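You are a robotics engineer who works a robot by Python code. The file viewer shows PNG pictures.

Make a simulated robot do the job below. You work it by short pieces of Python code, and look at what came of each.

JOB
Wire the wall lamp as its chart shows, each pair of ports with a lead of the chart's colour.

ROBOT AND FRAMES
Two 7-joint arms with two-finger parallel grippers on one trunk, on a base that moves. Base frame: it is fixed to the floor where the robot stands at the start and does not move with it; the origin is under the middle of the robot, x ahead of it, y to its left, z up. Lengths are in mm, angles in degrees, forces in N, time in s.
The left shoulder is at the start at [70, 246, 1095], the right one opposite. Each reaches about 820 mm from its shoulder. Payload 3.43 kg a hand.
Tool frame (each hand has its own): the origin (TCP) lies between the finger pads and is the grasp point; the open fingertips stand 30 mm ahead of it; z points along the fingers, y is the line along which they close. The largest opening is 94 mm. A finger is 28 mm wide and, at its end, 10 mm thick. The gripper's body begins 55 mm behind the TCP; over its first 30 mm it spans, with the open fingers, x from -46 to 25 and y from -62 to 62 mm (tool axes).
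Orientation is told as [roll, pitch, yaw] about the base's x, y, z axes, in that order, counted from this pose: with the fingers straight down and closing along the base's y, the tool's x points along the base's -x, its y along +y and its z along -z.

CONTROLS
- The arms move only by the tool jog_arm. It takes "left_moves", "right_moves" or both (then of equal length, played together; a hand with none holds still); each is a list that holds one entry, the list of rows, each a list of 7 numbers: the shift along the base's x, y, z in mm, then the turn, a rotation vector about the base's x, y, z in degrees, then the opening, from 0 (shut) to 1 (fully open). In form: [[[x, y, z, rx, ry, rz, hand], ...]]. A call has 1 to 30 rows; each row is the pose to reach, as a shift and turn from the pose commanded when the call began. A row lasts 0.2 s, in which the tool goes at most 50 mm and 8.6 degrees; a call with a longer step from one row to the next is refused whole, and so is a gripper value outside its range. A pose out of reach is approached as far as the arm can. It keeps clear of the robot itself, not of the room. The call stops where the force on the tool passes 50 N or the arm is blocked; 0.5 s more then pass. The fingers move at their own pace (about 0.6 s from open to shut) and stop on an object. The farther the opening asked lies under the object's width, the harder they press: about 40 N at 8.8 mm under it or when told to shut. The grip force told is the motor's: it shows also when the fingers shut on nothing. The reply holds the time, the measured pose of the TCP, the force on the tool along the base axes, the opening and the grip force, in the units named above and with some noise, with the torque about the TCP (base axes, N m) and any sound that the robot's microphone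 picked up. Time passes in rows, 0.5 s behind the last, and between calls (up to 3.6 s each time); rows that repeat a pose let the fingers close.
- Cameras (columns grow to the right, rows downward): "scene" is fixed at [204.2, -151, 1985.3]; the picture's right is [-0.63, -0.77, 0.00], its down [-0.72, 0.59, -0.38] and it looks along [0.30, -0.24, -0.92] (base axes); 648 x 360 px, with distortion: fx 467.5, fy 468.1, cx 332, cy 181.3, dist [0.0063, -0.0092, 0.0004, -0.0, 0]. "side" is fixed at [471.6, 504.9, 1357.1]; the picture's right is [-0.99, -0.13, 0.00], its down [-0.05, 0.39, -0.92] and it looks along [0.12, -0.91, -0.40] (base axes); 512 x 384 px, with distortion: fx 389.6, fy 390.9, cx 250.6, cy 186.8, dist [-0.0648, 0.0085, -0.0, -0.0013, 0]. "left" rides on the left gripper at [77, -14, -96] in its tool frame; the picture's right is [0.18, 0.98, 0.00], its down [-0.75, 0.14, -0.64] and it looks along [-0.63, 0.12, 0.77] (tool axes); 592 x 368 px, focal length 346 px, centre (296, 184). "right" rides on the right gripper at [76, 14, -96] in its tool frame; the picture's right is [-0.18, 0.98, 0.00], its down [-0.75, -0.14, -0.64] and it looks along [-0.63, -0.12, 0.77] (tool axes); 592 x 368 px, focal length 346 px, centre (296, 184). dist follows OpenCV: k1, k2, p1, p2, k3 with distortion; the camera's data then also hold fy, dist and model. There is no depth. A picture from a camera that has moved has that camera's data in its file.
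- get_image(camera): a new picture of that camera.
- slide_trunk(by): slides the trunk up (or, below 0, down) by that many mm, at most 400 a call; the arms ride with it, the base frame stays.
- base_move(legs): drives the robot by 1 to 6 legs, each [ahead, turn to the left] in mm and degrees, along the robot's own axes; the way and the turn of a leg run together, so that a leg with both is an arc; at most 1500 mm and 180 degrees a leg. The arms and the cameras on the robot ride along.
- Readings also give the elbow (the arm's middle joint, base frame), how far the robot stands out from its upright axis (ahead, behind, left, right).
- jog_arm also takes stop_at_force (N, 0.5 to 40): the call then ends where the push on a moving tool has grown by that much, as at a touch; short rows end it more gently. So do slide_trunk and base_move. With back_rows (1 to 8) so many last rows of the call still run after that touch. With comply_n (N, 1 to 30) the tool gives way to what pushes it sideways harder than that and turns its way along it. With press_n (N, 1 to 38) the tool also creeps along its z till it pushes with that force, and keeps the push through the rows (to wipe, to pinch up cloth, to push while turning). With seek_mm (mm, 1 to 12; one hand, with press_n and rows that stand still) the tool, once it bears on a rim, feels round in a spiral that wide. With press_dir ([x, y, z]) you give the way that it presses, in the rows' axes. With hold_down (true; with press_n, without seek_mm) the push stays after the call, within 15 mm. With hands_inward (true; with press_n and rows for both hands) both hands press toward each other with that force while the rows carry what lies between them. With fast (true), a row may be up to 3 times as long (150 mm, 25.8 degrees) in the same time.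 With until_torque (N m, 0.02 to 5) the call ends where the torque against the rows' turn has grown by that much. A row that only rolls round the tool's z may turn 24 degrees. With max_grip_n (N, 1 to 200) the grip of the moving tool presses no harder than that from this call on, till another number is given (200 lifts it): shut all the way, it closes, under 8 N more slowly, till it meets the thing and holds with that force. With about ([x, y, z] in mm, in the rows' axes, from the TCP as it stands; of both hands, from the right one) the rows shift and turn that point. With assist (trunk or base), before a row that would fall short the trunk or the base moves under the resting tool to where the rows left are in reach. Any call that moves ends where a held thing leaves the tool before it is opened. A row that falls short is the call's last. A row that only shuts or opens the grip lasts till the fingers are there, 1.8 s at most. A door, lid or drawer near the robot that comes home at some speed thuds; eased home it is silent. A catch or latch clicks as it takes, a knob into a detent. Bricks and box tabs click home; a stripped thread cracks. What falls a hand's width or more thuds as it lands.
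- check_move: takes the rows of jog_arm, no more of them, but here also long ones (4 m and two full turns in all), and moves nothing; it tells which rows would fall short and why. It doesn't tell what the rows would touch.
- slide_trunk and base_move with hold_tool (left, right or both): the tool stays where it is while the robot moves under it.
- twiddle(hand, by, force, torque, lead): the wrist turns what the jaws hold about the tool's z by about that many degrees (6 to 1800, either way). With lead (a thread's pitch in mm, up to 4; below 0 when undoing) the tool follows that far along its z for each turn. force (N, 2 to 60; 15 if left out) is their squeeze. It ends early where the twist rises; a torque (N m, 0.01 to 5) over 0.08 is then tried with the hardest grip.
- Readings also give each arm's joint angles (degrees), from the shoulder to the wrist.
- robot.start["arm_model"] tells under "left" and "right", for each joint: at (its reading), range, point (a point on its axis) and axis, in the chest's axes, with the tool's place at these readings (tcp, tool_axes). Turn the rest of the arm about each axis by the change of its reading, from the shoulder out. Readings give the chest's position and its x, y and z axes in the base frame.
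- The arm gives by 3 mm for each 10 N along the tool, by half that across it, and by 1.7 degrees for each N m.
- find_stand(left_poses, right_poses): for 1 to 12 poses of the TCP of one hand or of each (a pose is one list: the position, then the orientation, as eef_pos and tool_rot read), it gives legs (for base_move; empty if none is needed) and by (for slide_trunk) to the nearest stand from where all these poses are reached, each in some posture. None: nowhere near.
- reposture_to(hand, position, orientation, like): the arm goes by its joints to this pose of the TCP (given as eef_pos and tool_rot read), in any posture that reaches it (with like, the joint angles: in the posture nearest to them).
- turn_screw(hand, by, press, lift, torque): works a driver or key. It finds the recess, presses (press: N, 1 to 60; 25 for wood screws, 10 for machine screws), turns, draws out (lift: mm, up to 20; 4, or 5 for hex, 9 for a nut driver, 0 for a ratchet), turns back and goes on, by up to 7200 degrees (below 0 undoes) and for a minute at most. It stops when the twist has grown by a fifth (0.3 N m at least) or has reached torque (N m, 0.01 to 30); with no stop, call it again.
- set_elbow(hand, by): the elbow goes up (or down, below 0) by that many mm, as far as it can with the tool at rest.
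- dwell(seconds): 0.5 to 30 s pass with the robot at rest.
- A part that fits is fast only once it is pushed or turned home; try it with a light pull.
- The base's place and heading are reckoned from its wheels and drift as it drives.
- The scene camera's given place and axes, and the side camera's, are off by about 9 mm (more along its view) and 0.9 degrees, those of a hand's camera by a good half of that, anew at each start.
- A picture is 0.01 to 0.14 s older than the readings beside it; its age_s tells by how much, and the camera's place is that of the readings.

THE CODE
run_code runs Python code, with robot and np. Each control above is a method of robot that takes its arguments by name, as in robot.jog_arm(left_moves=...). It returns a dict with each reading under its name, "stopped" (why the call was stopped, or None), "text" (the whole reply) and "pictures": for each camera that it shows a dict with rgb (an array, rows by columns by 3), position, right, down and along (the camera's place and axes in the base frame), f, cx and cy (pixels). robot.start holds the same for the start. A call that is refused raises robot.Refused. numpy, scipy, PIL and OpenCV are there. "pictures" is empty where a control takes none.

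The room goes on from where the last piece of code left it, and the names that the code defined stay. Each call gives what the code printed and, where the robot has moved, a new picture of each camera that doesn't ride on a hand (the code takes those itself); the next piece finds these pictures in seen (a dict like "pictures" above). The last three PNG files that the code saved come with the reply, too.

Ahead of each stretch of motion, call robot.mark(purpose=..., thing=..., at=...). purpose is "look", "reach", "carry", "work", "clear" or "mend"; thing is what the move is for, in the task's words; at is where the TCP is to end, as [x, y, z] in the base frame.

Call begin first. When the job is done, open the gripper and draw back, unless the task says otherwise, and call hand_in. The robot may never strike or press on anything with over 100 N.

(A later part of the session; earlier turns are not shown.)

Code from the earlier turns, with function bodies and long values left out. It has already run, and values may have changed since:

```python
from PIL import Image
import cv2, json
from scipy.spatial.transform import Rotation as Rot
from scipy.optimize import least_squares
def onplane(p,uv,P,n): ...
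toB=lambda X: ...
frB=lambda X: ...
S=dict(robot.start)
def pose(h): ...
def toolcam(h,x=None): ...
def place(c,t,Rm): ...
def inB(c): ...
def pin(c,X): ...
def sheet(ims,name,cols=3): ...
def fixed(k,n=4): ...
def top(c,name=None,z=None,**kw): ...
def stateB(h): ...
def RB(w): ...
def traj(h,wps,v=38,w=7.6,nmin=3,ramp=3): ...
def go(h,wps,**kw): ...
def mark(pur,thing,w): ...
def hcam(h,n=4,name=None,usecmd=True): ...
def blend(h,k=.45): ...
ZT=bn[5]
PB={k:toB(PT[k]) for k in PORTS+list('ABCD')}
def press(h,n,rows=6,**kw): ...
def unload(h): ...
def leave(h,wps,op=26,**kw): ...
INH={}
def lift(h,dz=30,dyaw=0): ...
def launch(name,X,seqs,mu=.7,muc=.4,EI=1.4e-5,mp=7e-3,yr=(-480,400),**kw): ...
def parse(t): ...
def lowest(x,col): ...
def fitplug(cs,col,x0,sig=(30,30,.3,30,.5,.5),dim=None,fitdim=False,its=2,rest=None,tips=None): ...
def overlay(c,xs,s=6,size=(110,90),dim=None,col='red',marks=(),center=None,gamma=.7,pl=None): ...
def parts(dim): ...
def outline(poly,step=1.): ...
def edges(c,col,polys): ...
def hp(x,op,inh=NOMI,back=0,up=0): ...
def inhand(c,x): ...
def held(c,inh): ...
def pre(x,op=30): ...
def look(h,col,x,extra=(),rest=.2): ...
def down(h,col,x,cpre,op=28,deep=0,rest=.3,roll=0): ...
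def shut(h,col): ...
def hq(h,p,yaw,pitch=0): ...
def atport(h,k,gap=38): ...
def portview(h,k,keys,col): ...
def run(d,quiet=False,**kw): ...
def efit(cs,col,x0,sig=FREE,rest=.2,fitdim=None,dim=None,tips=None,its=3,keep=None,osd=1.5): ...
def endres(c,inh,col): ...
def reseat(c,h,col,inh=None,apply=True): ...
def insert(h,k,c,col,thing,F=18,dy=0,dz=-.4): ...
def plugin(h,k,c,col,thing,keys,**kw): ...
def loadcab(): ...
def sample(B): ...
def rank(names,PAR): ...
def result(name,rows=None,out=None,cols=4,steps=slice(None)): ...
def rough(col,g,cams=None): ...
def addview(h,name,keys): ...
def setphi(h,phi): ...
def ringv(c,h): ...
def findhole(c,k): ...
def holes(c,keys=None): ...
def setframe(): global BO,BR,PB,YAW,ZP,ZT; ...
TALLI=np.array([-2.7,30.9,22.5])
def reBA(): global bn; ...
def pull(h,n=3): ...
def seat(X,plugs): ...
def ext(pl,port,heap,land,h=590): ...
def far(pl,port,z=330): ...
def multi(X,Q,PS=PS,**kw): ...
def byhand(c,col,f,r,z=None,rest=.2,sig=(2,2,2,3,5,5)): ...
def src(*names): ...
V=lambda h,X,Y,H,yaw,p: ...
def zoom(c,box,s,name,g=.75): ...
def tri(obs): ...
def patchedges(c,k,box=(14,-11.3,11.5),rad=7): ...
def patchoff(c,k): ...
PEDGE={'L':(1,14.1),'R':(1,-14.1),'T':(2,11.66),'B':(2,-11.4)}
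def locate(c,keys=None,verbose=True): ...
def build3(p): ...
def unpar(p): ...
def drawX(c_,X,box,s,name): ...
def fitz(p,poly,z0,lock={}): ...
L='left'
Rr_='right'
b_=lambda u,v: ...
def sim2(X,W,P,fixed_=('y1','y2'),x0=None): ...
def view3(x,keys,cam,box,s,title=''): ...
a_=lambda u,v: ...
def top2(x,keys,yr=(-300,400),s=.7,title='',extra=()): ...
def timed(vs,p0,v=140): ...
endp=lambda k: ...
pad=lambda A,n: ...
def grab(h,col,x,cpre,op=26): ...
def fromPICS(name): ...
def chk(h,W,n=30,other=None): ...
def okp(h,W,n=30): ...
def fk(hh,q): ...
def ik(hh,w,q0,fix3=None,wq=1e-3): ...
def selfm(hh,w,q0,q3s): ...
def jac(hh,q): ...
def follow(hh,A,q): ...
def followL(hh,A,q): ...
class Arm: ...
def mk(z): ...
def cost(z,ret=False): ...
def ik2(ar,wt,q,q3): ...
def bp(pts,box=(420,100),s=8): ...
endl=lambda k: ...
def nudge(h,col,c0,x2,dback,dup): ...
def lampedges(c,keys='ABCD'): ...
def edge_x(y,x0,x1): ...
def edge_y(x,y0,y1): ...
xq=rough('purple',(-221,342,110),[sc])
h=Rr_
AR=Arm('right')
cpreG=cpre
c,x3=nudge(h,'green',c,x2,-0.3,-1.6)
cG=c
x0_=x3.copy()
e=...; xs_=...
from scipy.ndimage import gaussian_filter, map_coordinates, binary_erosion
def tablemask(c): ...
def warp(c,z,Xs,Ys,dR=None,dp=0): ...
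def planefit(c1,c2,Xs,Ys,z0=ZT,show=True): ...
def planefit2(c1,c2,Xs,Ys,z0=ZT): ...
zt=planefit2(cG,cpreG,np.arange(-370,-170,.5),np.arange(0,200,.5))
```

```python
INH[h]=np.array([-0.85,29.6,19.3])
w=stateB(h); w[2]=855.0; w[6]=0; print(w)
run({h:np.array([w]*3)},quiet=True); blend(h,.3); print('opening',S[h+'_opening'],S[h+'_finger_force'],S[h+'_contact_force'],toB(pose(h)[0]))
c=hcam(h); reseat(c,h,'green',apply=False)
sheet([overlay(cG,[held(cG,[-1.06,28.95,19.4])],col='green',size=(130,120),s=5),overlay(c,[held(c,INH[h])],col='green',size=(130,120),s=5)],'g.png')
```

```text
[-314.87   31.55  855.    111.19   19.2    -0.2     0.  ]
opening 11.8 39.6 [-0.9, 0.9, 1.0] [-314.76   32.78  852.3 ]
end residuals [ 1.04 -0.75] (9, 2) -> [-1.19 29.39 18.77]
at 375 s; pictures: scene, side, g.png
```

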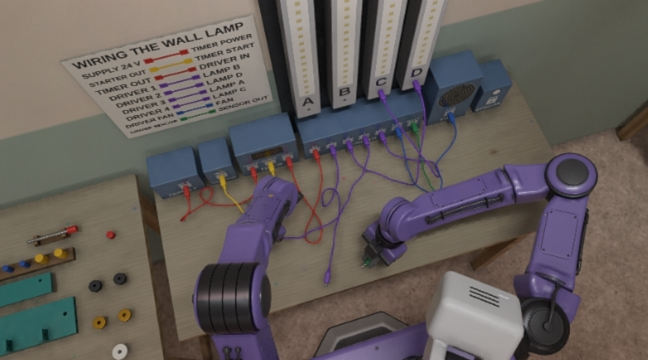

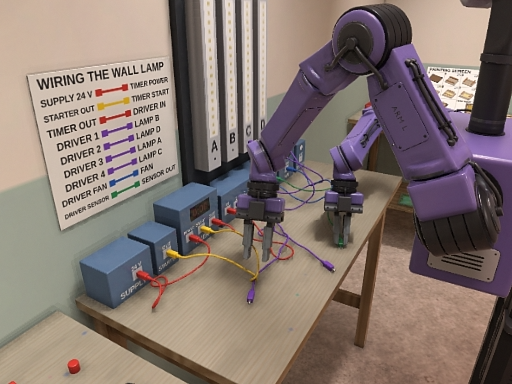

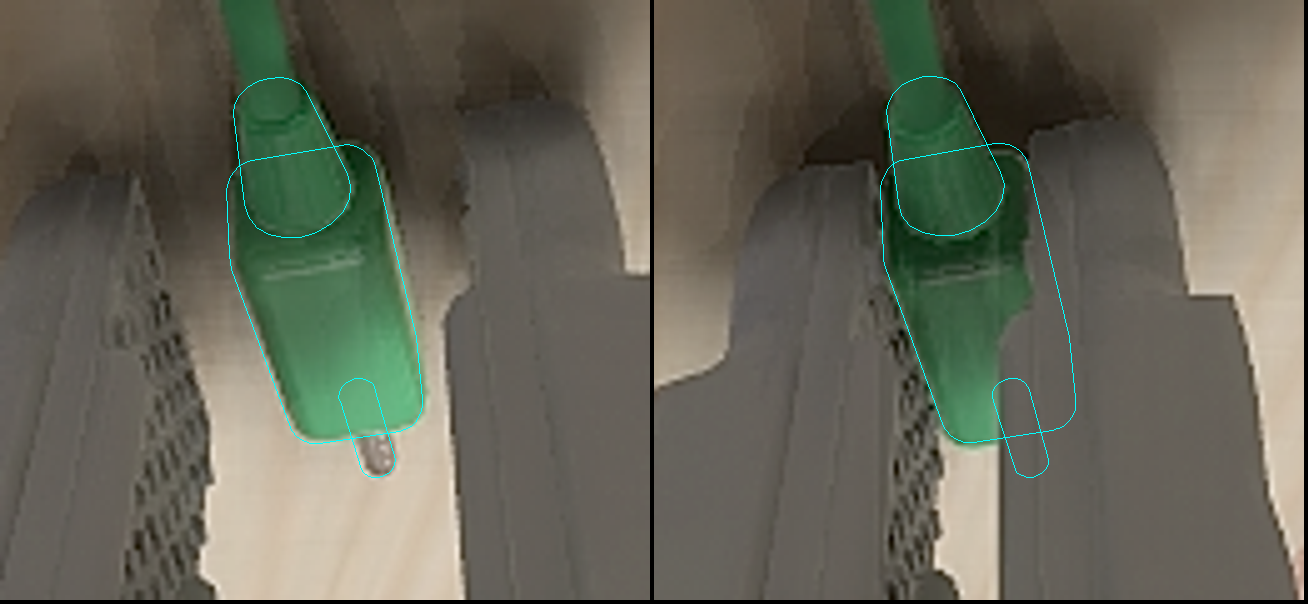

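```python
INH[h]=np.array([-1.2,29.4,19.1])
W=[lift(h,30),V(h,-265,-80,110,70,-4),V(h,-230,-260,115,25,-4),V(h,-125,-400,65,3,0),atport(h,'sensor',40)]
s=okp(h,W); print(s)
if s=='ok':
    mark('carry','green lead (DRIVER SENSOR - SENSOR OUT)',W[-1])
    r=go(h,W,v=34); blend(h)
    c=hcam(h); reseat(c,h,'green',apply=False)
    c,d=portview(h,'sensor',None,'green')
    sd=fixed('SD',8); zoom(sd,(230,100,380,250),7,'a.png')
```

```text
ok
right err [-0.7  0.6 -1. ] [0.1 0.1 0. ]
right B [ -51.5 -414.7  889.7] rpyB [  0.1 -19.   -0. ] F(B) [ 0.2 -0.6  0.3] open 11.8 grip 40.1 q [112, 70, 57, 80, -63, -72, 29]
t 380.8 stopped None
end residuals [-0.49 -0.58] (9, 5) -> [-1.23 29.38 20.65]
tcp by [] 2 edges [ -51.57 -414.49  890.31] shift [-0.02  0.26  0.25] res [-0. -0.]
plug [ -40.85 -414.42  862.9    -0.01   -0.08    0.16] tip-hole [-13.85   0.87  -0.43]
at 381 s; pictures: scene, side, right.png, t.png, a.png
```

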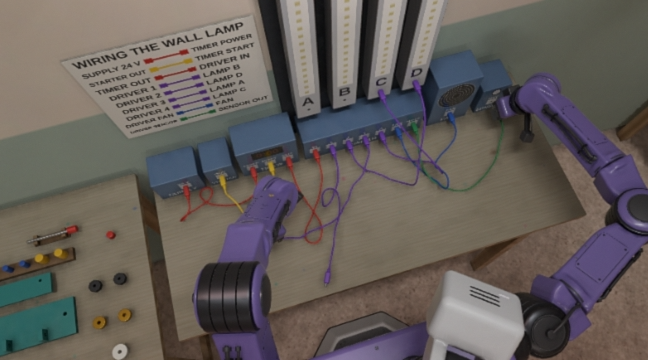

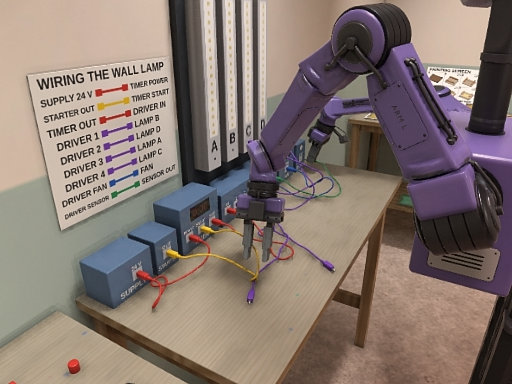

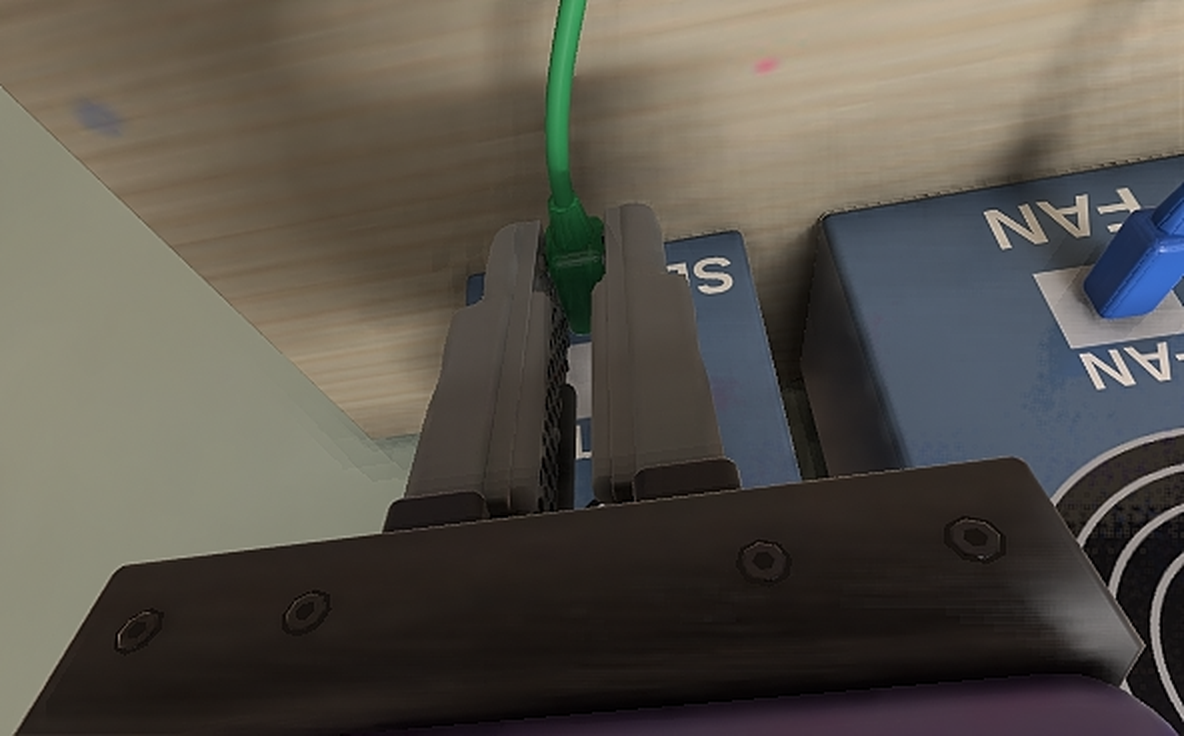

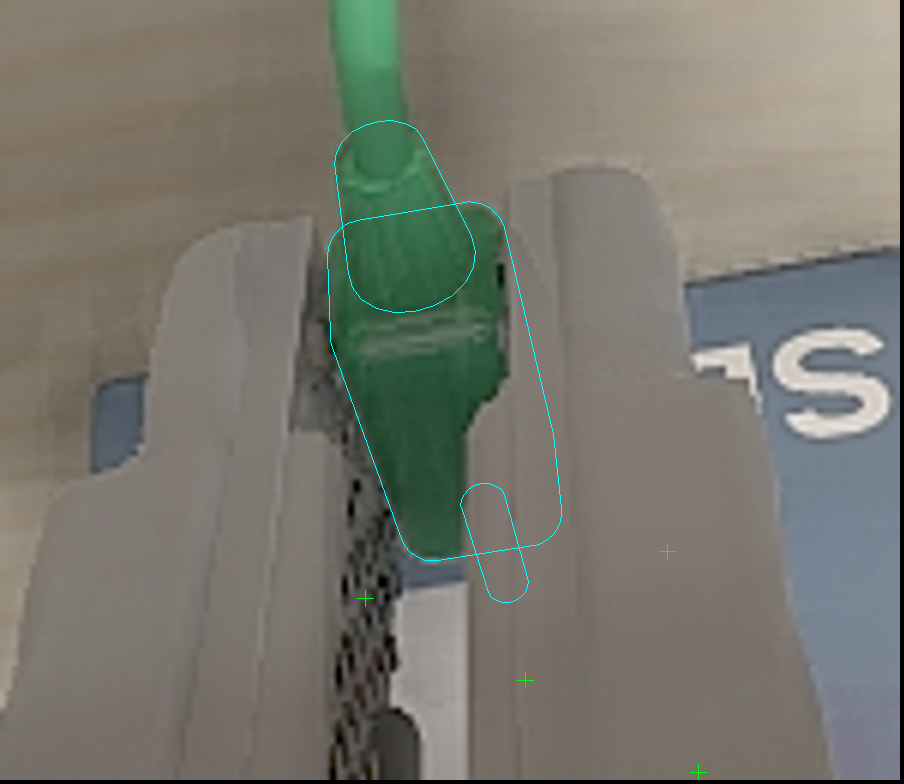

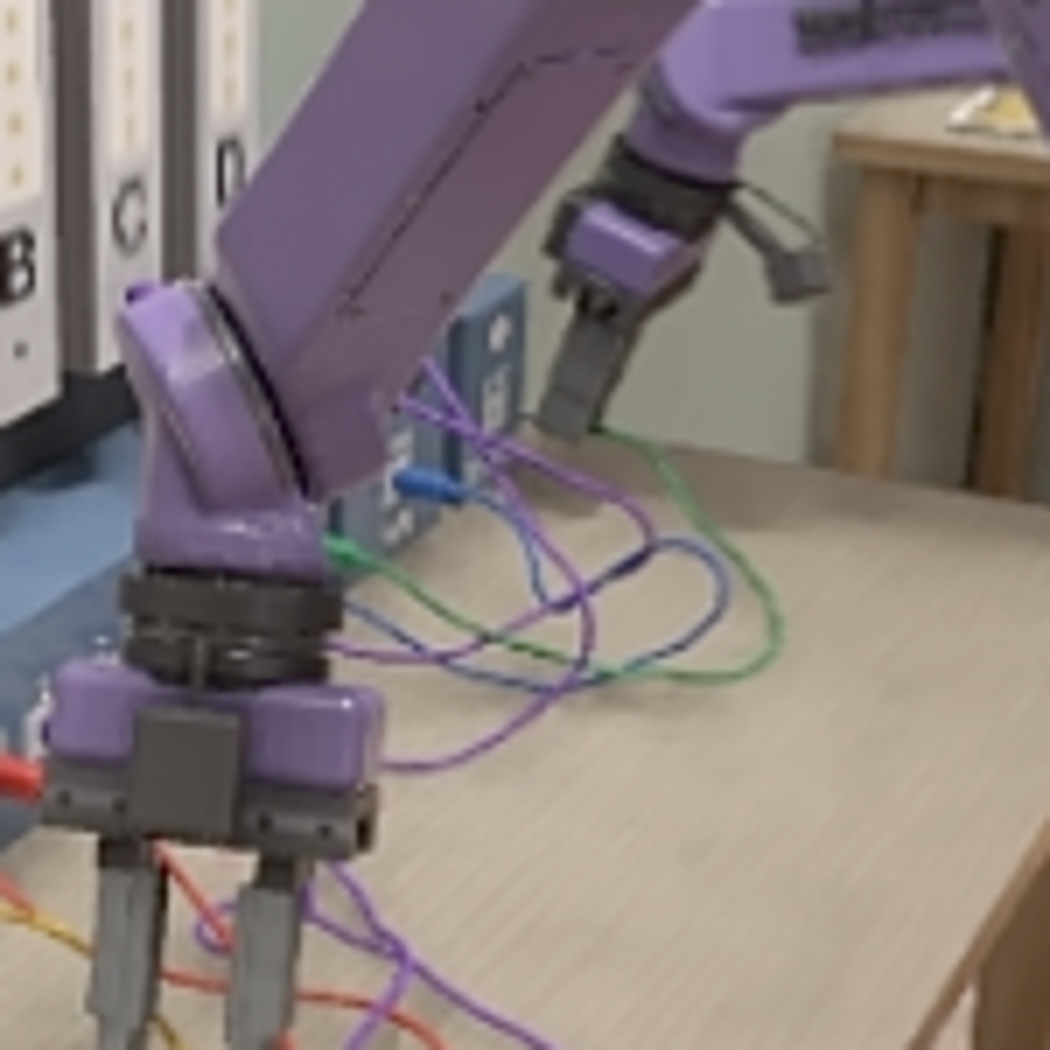

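```python
print(PEDGE)
cs_=hcam(h,8); print(cs_['tcp'])
G_=cs_['rgb'].astype(float)
def scan(c,p0,axis,rng,ch=None):
    t=np.arange(-rng,rng+.01,.05); P_=np.tile(p0,(len(t),1)).astype(float); P_[:,axis]+=t; uv=pin(c,P_)-.5
    a=c['rgb'].astype(float); a=a.mean(2) if ch is None else a@ch
    g=np.gradient(gaussian_filter(map_coordinates(a,[uv[:,1],uv[:,0]],order=3,mode='nearest'),5)); i=np.argmax(abs(g)); return round(p0[axis]+t[i],2),round(g[i]*20,1)
for dz in(-8,-3,3,8): print('fan R edge',scan(cs_,PB['fan']+[0,-14,dz],1,3))
for dy in(-12,-10): print('fan B/T',scan(cs_,PB['fan']+[0,dy,-11.3],2,3),scan(cs_,PB['fan']+[0,dy,11.5],2,3))
for uv in [(233,145),(233,150),(378,145),(385,175),(392,210)]: print(uv,onplane(cs_,np.array(uv,float),PB['sensor'],np.array([1.,0,0])))
zoom(cs_,(210,90,592,260),4,'a.png')
```

```text
{'L': (1, 14.1), 'R': (1, -14.1), 'T': (2, 11.66), 'B': (2, -11.4)}
[ -51.54 -414.75  890.06]
fan R edge (np.float64(-305.25), np.float64(162.8))
fan R edge (np.float64(-305.25), np.float64(144.7))
fan R edge (np.float64(-305.2), np.float64(135.4))
fan R edge (np.float64(-305.1), np.float64(136.9))
fan B/T (np.float64(851.59), np.float64(117.4)) (np.float64(876.44), np.float64(180.7))
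fan B/T (np.float64(851.84), np.float64(99.1)) (np.float64(874.64), np.float64(-144.1))
(233, 145) [   0.   -456.86  826.14]
(233, 150) [   0.   -456.74  829.94]
(378, 145) [   0.   -373.64  843.  ]
(385, 175) [   0.   -373.73  862.66]
(392, 210) [   0.   -374.37  882.96]
at 381 s; pictures: a.png
```

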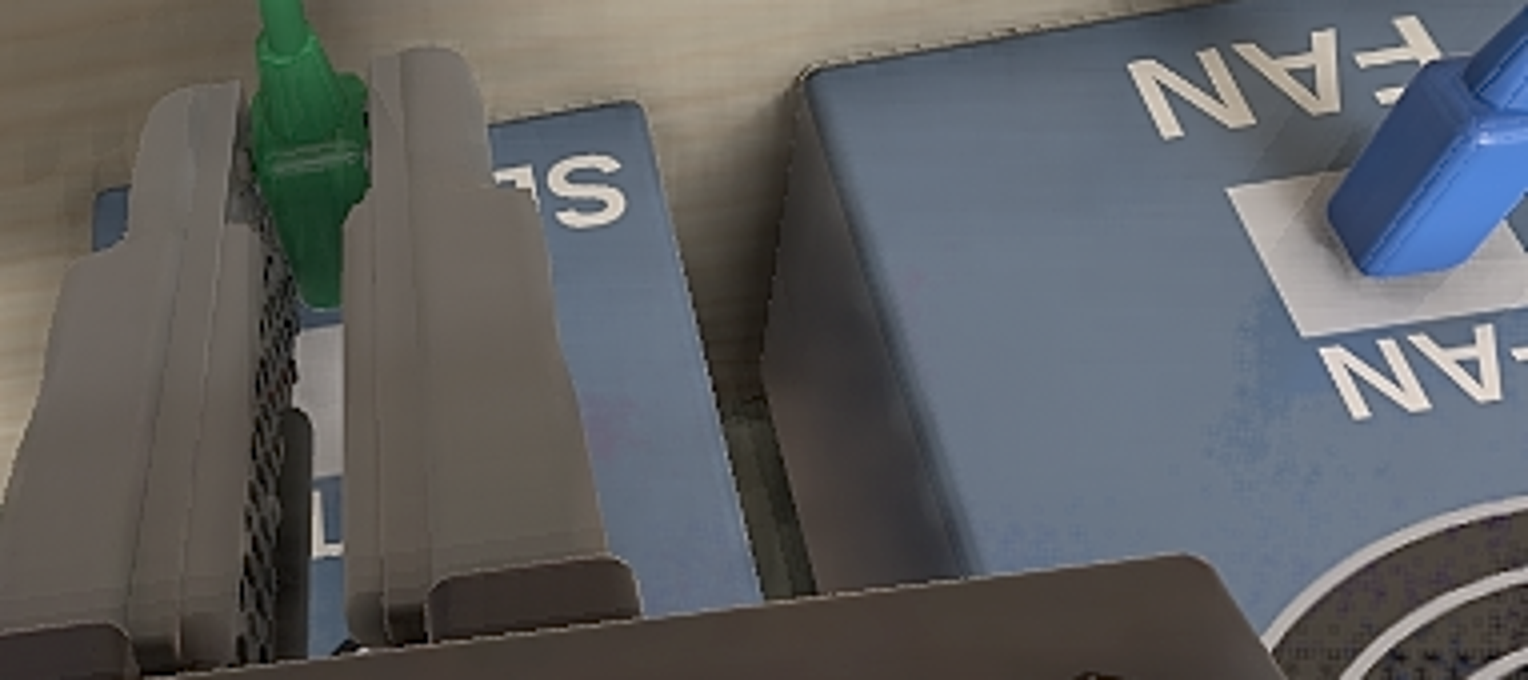

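```python
INH[h]=np.array([-1.3,29.5,19.8])
c2=plugin(h,'sensor',c,'green','green lead into SENSOR OUT',None,dy=-0.1,dz=0.1)
sc=fixed('SC',4); top(sc,'top.png')
```

```text
right err [-10.2  -0.8   0.7] [-0.2  0.7  0.1]
right B [ -25.1 -416.8  891.3] rpyB [ -0.3 -19.1   0.2] F(B) [-8.7 -1.   1.3] open 11.8 grip 40.3 q [110, 63, 57, 72, -60, -70, 25]
t 384.7 stopped stopped in row 16 (right hand): the force on the tool changed by as much as was asked; the commanded pose now lies on the row's line, as far along as the tool got
['heard: snap', "stopped in row 16 (right hand): the force on the tool changed by as much as was asked; the commanded pose now lies on the row's line, as far along as the tool got"]
expected seat [ -25.8 -415.4  890.7]
tcp by [] 1 edges [ -25.93 -415.7   891.36] shift [-0.6   0.88  0.  ] res [-0.1]
pull force [ 2.9 -2.7  2.3] X [ -26.5 -415.7  890.6]
tcp by [] 1 edges [ -26.17 -415.33  890.46] shift [-0.12  0.18  0.  ] res [-0.]
at 386 s; pictures: scene, side, right.png, top.png
```

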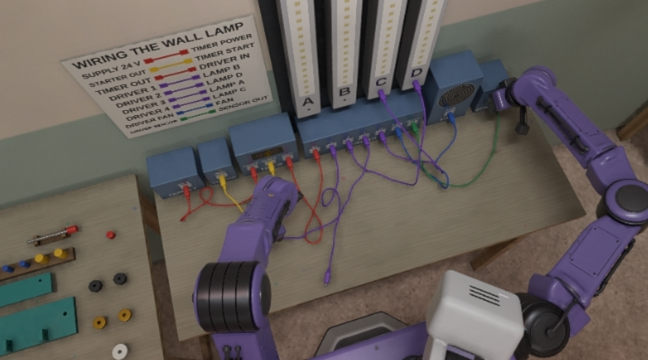

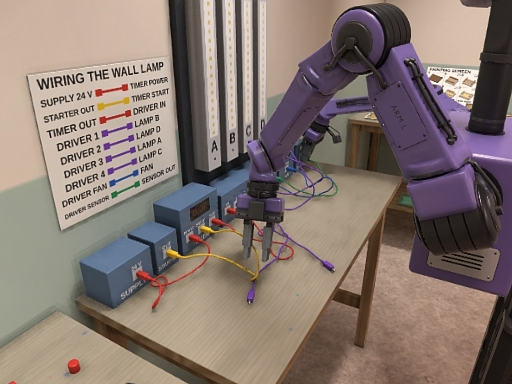

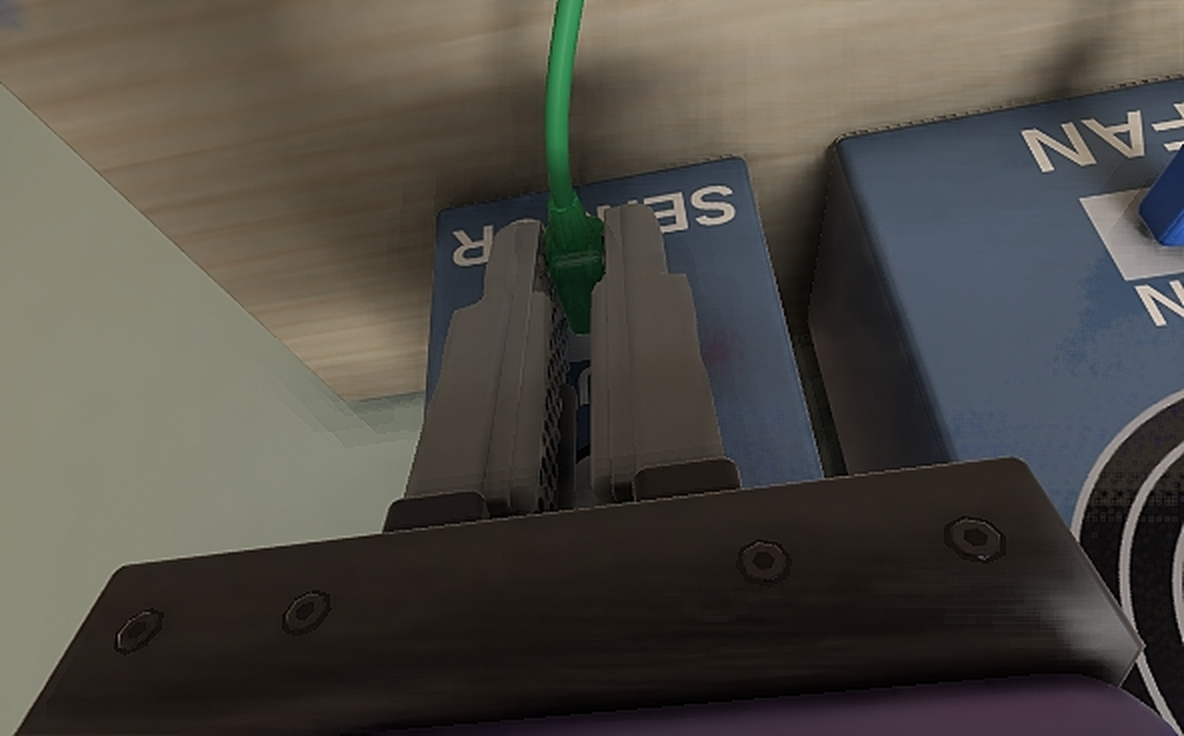

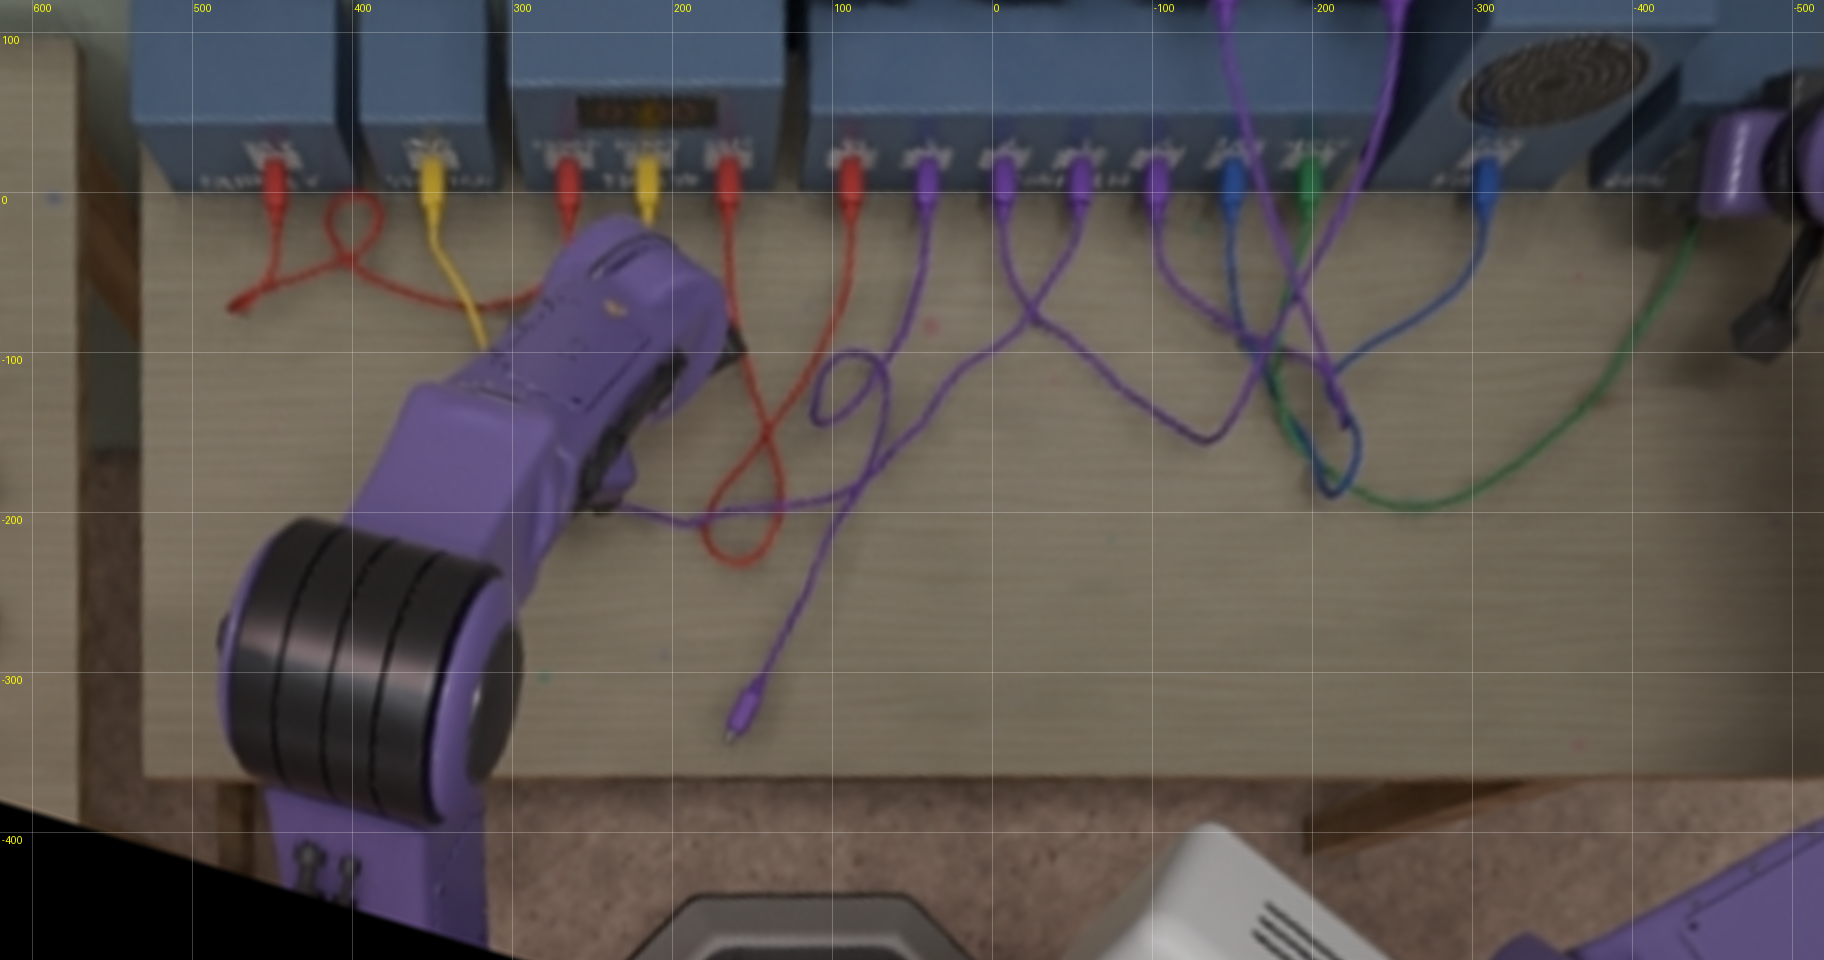

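```python
cL=hcam(L,8); sd=fixed('SD',12)
def Z(c,box,s,g=.75): return Image.fromarray((255*(c['rgb']/255.)**g).astype(np.uint8)).crop(box).resize(((box[2]-box[0])*s,(box[3]-box[1])*s),Image.LANCZOS)
Z(cpreG,(100,200,180,280),11).rotate(180).save('a.png')
u=pin(cG,np.array([-197,290,ZT+10])); print(u)
Z(cG,(int(u[0])-40,int(u[1])-40,int(u[0])+40,int(u[1])+40),11).rotate(180).save('b.png')
Z(sd,(230,255,280,310),16).save('c.png')
```

```text
[122.54 294.27]
at 386 s; pictures: a.png, b.png, c.png
```

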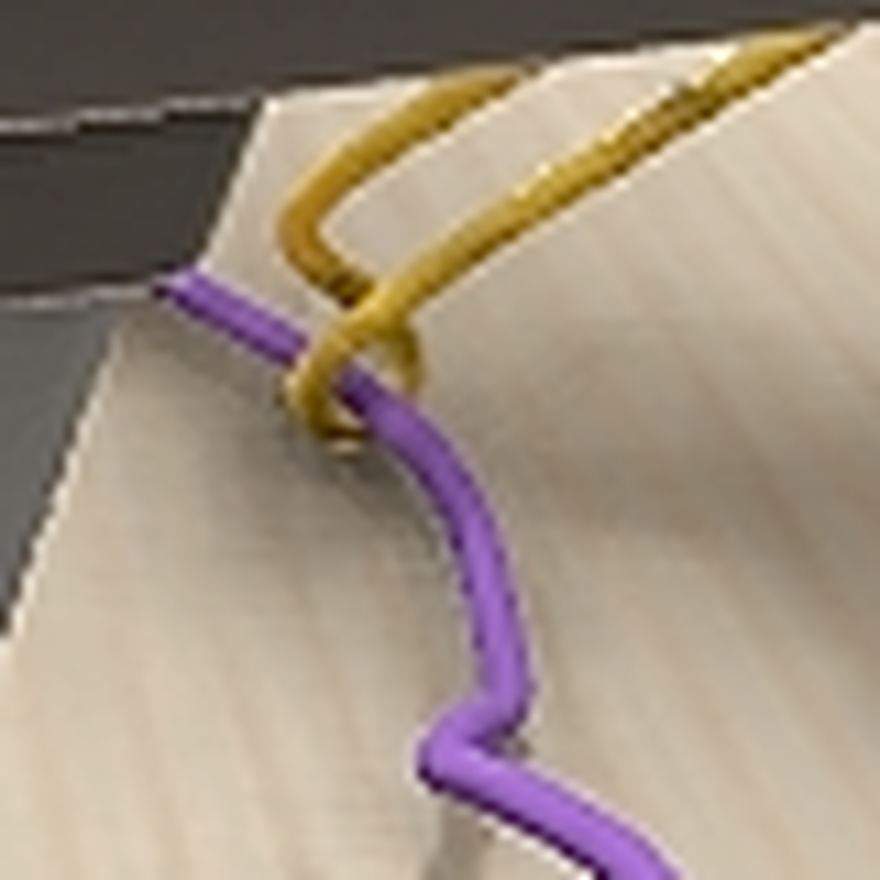

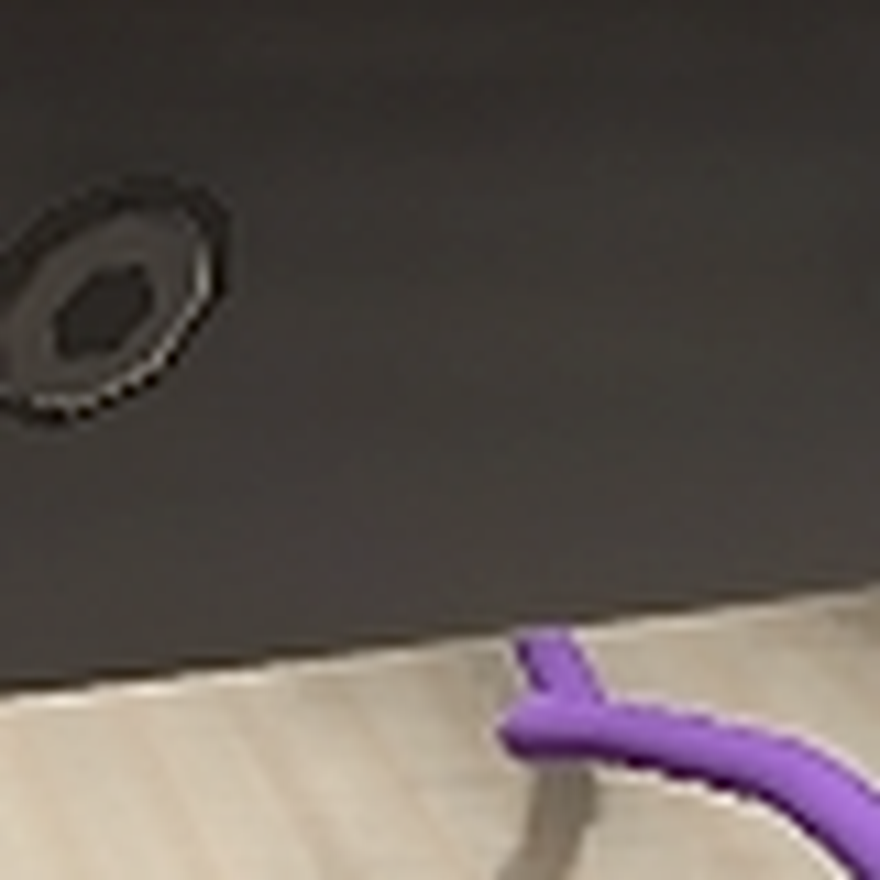

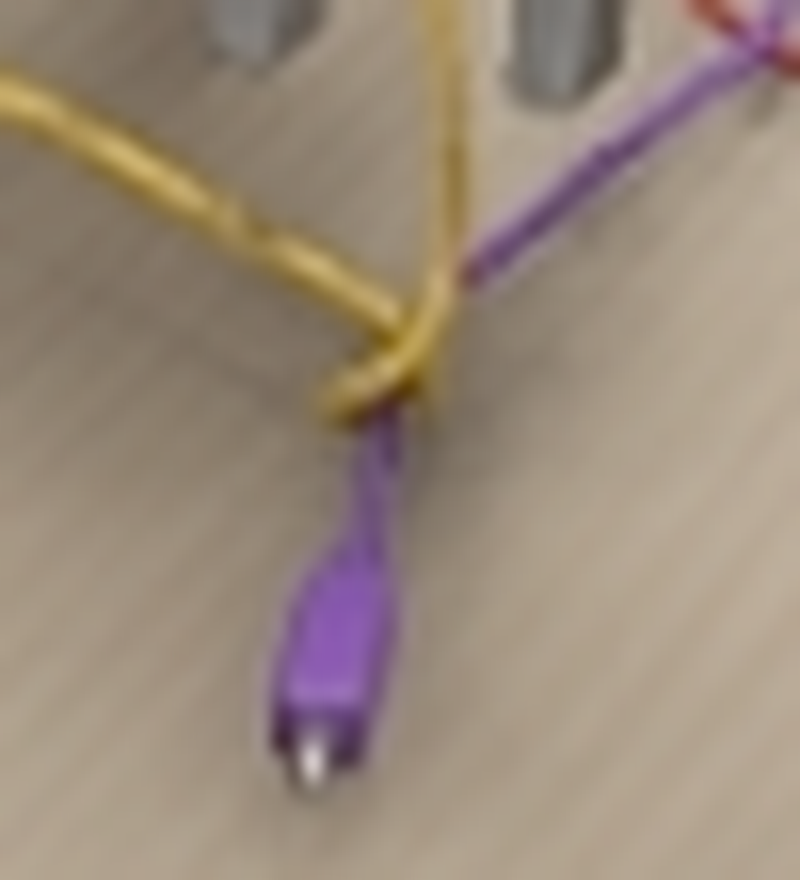

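```python
h=Rr_; NOMI=TALLI
xp=rough('purple',(-325,157,155),[sc])
def camat(h,w):
    t=frB(np.array(w[:3],float)); c=inB(place(toolcam(h),t,RB(np.array(w,float)))); return c
for wp in ([-280,-170,1060,75,30,0,30],[-270,-170,1080,80,25,0,30],[-270,-190,1060,85,30,0,30],[-270,-190,1040,60,30,0,30]):
    cc_=camat(h,wp); print(wp,cc_['position'].round(),[pin(cc_,np.array([a,b,ZT+z])).round().tolist() for a,b,z in((-200,290,10),(-150,230,130),(-80,165,90),(-45,343,45),(-7,89,189))])
wp=[-270,-190,1060,85,30,0,30]
p=hp(xp,30,NOMI,back=10,up=55); g=hp(xp,26,NOMI)
w=stateB(h); w1=w+[-22,0,45,0,0,0,26]
INH_=INH[h]; INH[h]=TALLI
W=[w1,[-170,-370,1010,25,24,0,30],wp,[-285,20,985,125,25,0,30],p,g,g+[0,0,30,0,0,0,0],V(h,-285,80,110,105,0),V(h,-200,15,180,45,0),V(h,-90,0,189,8,0),atport(h,'B')]
INH[h]=INH_
A=traj(h,W); o=AR.follow(A,S['right_joint angles'])
print(okp(h,W)); print(np.c_[A[::4,:5],o[::4]].round().astype(int))
```

```text
rough [-324.13  154.86  824.75  151.94    0.      0.  ] 0.07
[-280, -170, 1060, 75, 30, 0, 30] [-326. -278. 1106.] [[346.0, 148.0], [317.0, 208.0], [258.0, 183.0], [285.0, 192.0], [186.0, 248.0]]
[-270, -170, 1080, 80, 25, 0, 30] [-305. -277. 1136.] [[332.0, 165.0], [302.0, 221.0], [244.0, 193.0], [269.0, 208.0], [168.0, 253.0]]
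[-270, -190, 1060, 85, 30, 0, 30] [-296. -304. 1106.] [[310.0, 158.0], [281.0, 215.0], [225.0, 187.0], [246.0, 197.0], [149.0, 249.0]]
[-270, -190, 1040, 60, 30, 0, 30] [-342. -283. 1086.] [[427.0, 142.0], [400.0, 210.0], [336.0, 190.0], [366.0, 192.0], [274.0, 258.0]]
ok
[[ -35 -417  903    0   19  113   66   57   76  -61  -72   27 -429 -424 1133    0]
 [-131 -392  991   14   22  130   88   61  101  -59  -93   28 -527 -458 1106    0]
 [-214 -324 1034   44   27  136  100   67  118  -41 -108   13 -573 -459 1068    0]
 [-260 -232 1057   74   30  139   97   67  125  -24 -110   -1 -559 -460 1082    0]
 [-277 -104 1040  103   28  134   74   64  128  -21  -93  -23 -479 -440 1159    0]
 [-286   33  979  128   25  121   41   69  121  -27  -77  -39 -356 -339 1205    0]
 [-305  145  895  152   23  107   13   71  105  -34  -75  -52 -286 -208 1167    0]
 [-304  122  923  138   23  113   21   70  112  -34  -70  -42 -302 -244 1193    0]
 [-284   70  952  108   23  125   34   63  123  -38  -60  -20 -347 -307 1230    0]
 [-256   31  994   78   22  141   40   55  128  -40  -56    6 -399 -334 1268    0]
 [-215    6 1025   48   22  153   35   46  125  -40  -54   32 -433 -318 1306    0]
 [-146   -1 1034   18   22  155   20   39  113  -37  -53   56 -427 -250 1337    0]
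 [ -25   -1 1035    1   22  141    7   36   82  -29  -62   62 -363 -187 1303    0]]
at 386 s; pictures: scene, side
```

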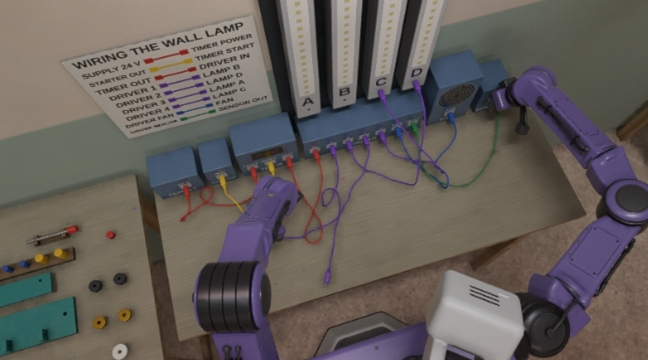

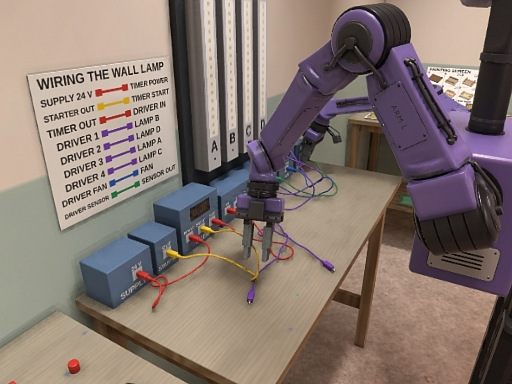

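```python
wp=[-280,-165,1050,113,28,0,30]
cc_=camat(h,wp); print([pin(cc_,np.array([a,b,ZT+z])).round().tolist() for a,b,z in((-200,290,10),(-150,230,130),(-80,165,90),(-45,343,45),(-7,89,189))])
via=[[-150,-385,985,20,22,0,30],[-245,-280,1035,68,26,0,30],wp]
INH_=INH[h]; INH[h]=TALLI
s=okp(h,[w1]+via+[[-290,40,975,138,24,0,30],p,g,g+[0,0,30,0,0,0,0],V(h,-285,80,110,105,0),V(h,-200,15,180,45,0),V(h,-90,0,189,8,0),atport(h,'B')]); INH[h]=INH_; print(s)
if s=='ok':
    unload(h); mark('reach','purple lead (DRIVER 1 - LAMP B)',np.array(wp,float))
    A=leave(h,via); r=run({h:A}); blend(h)
    cR=hcam(h); Image.fromarray(cR['rgb'].astype(np.uint8)).rotate(180).resize((1184,736),Image.LANCZOS).save('right.png')
    h=L; NOMI=TALLI; cpre,x=look(h,'purple',xq)
```

```text
[[177.0, 169.0], [133.0, 227.0], [64.0, 182.0], [83.0, 199.0], [-83.0, 250.0]]
ok
right err [-1.7 -1.4 -0.8] [-0.7 -0.2  0. ]
right B [-281.7 -166.4 1049.2] rpyB [  0.1 -27.3 113. ] F(B) [-0.4  0.8  0. ] open 30.7 grip 0.0 q [136, 80, 64, 123, -10, -112, -30]
t 391.0 stopped None
plug [-225.33  343.63  824.96  111.3    -1.31   -0.72] rms 0.17 sd [0.17 0.33 0.38 0.34 1.51 1.58] n [106, 17]
at 391 s; pictures: scene, side, right.png, left.png, t.png
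```

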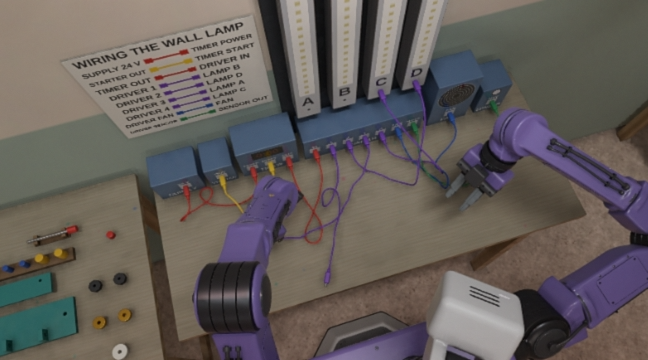

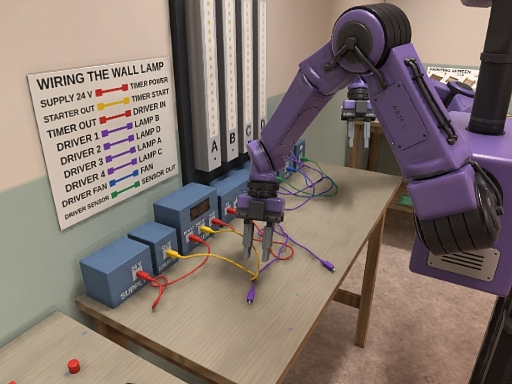

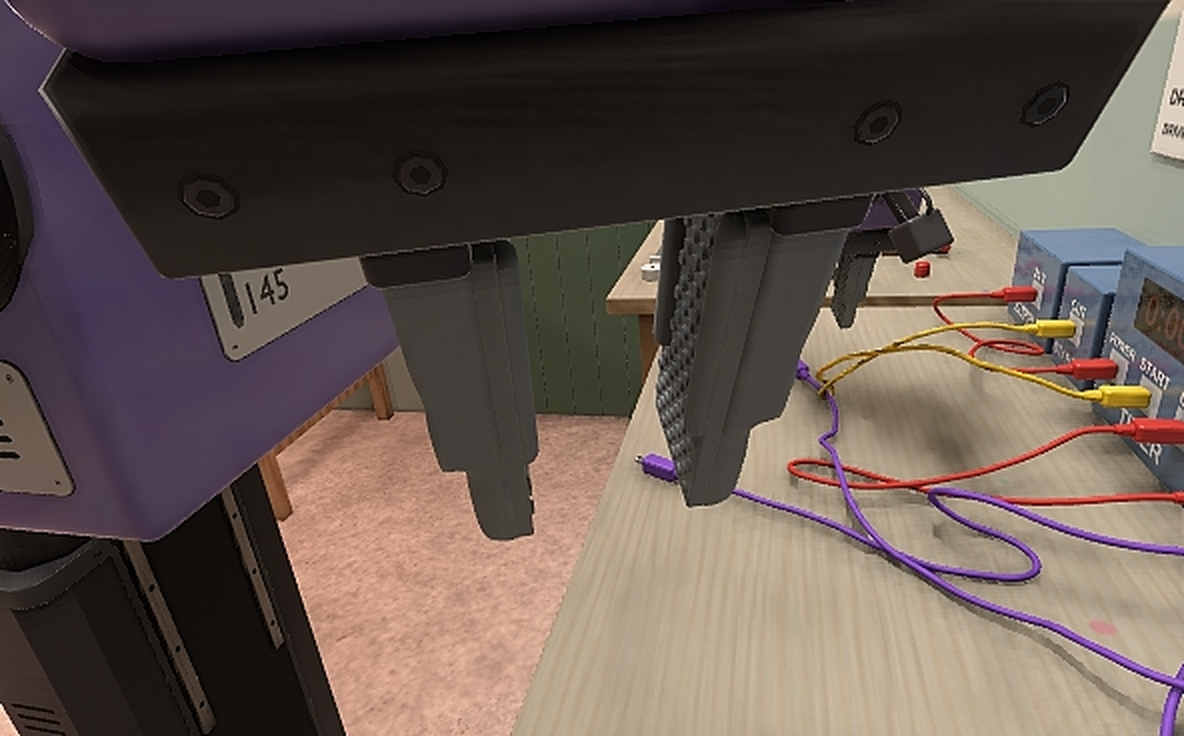

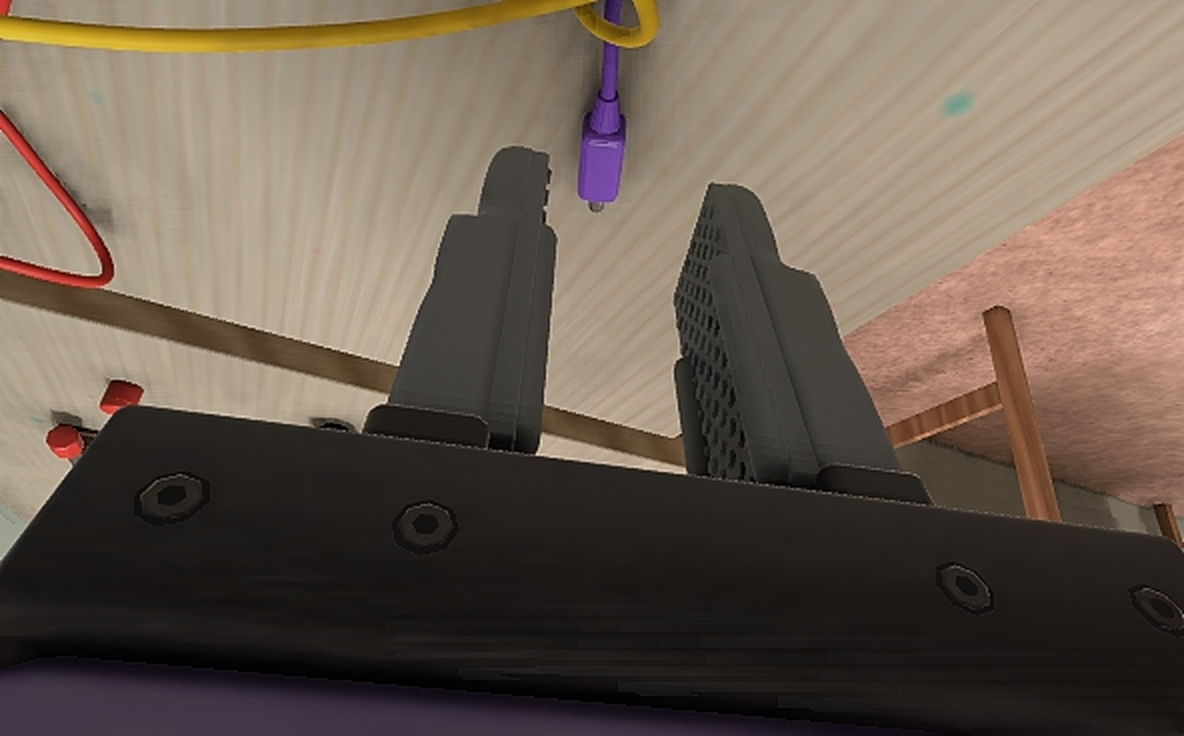

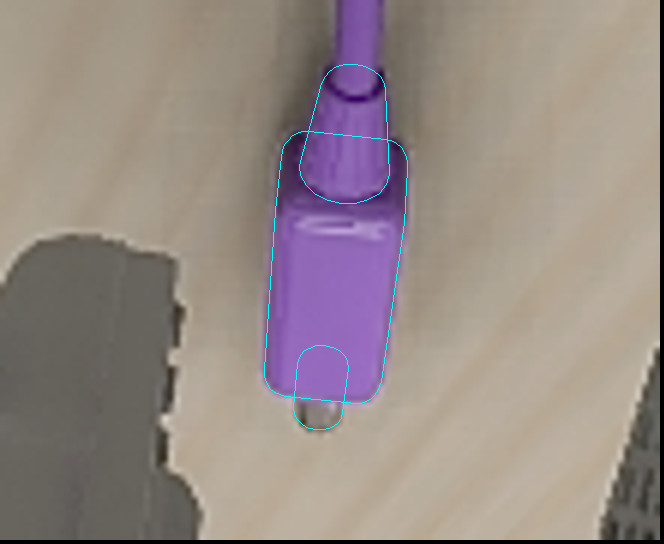

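```python
x[4]=-0.5; x[2]=824.85
g=hp(x,26,NOMI); INH[h]=TALLI.copy()
W=[g+[0,0,22,0,0,0,0],g,g+[0,0,30,0,0,0,0],V(h,-185,275,150,75,22),V(h,-150,190,200,40,20),V(h,-110,70,225,8,10),V(h,-60,85,195,0,0),atport(h,'A')]
s=okp(h,W); print(s)
cpreQ=cpre
if s=='ok': c,x2,ok=grab(h,'purple',x,cpre); cQ=c
```

```text
ok
plug [-225.73  340.74  824.72  112.03    0.11    1.76] rms 0.34 sd [0.19 0.35 0.29 0.19 0.7  0.97] offs [-2.49  2.82] | in hand [-1.53 29.98 21.75] side -1.2 skew 1.2 F [0.0, 0.6, 1.1] None
opening 11.8 40.2
held
at 394 s; pictures: scene, side, g.png
```

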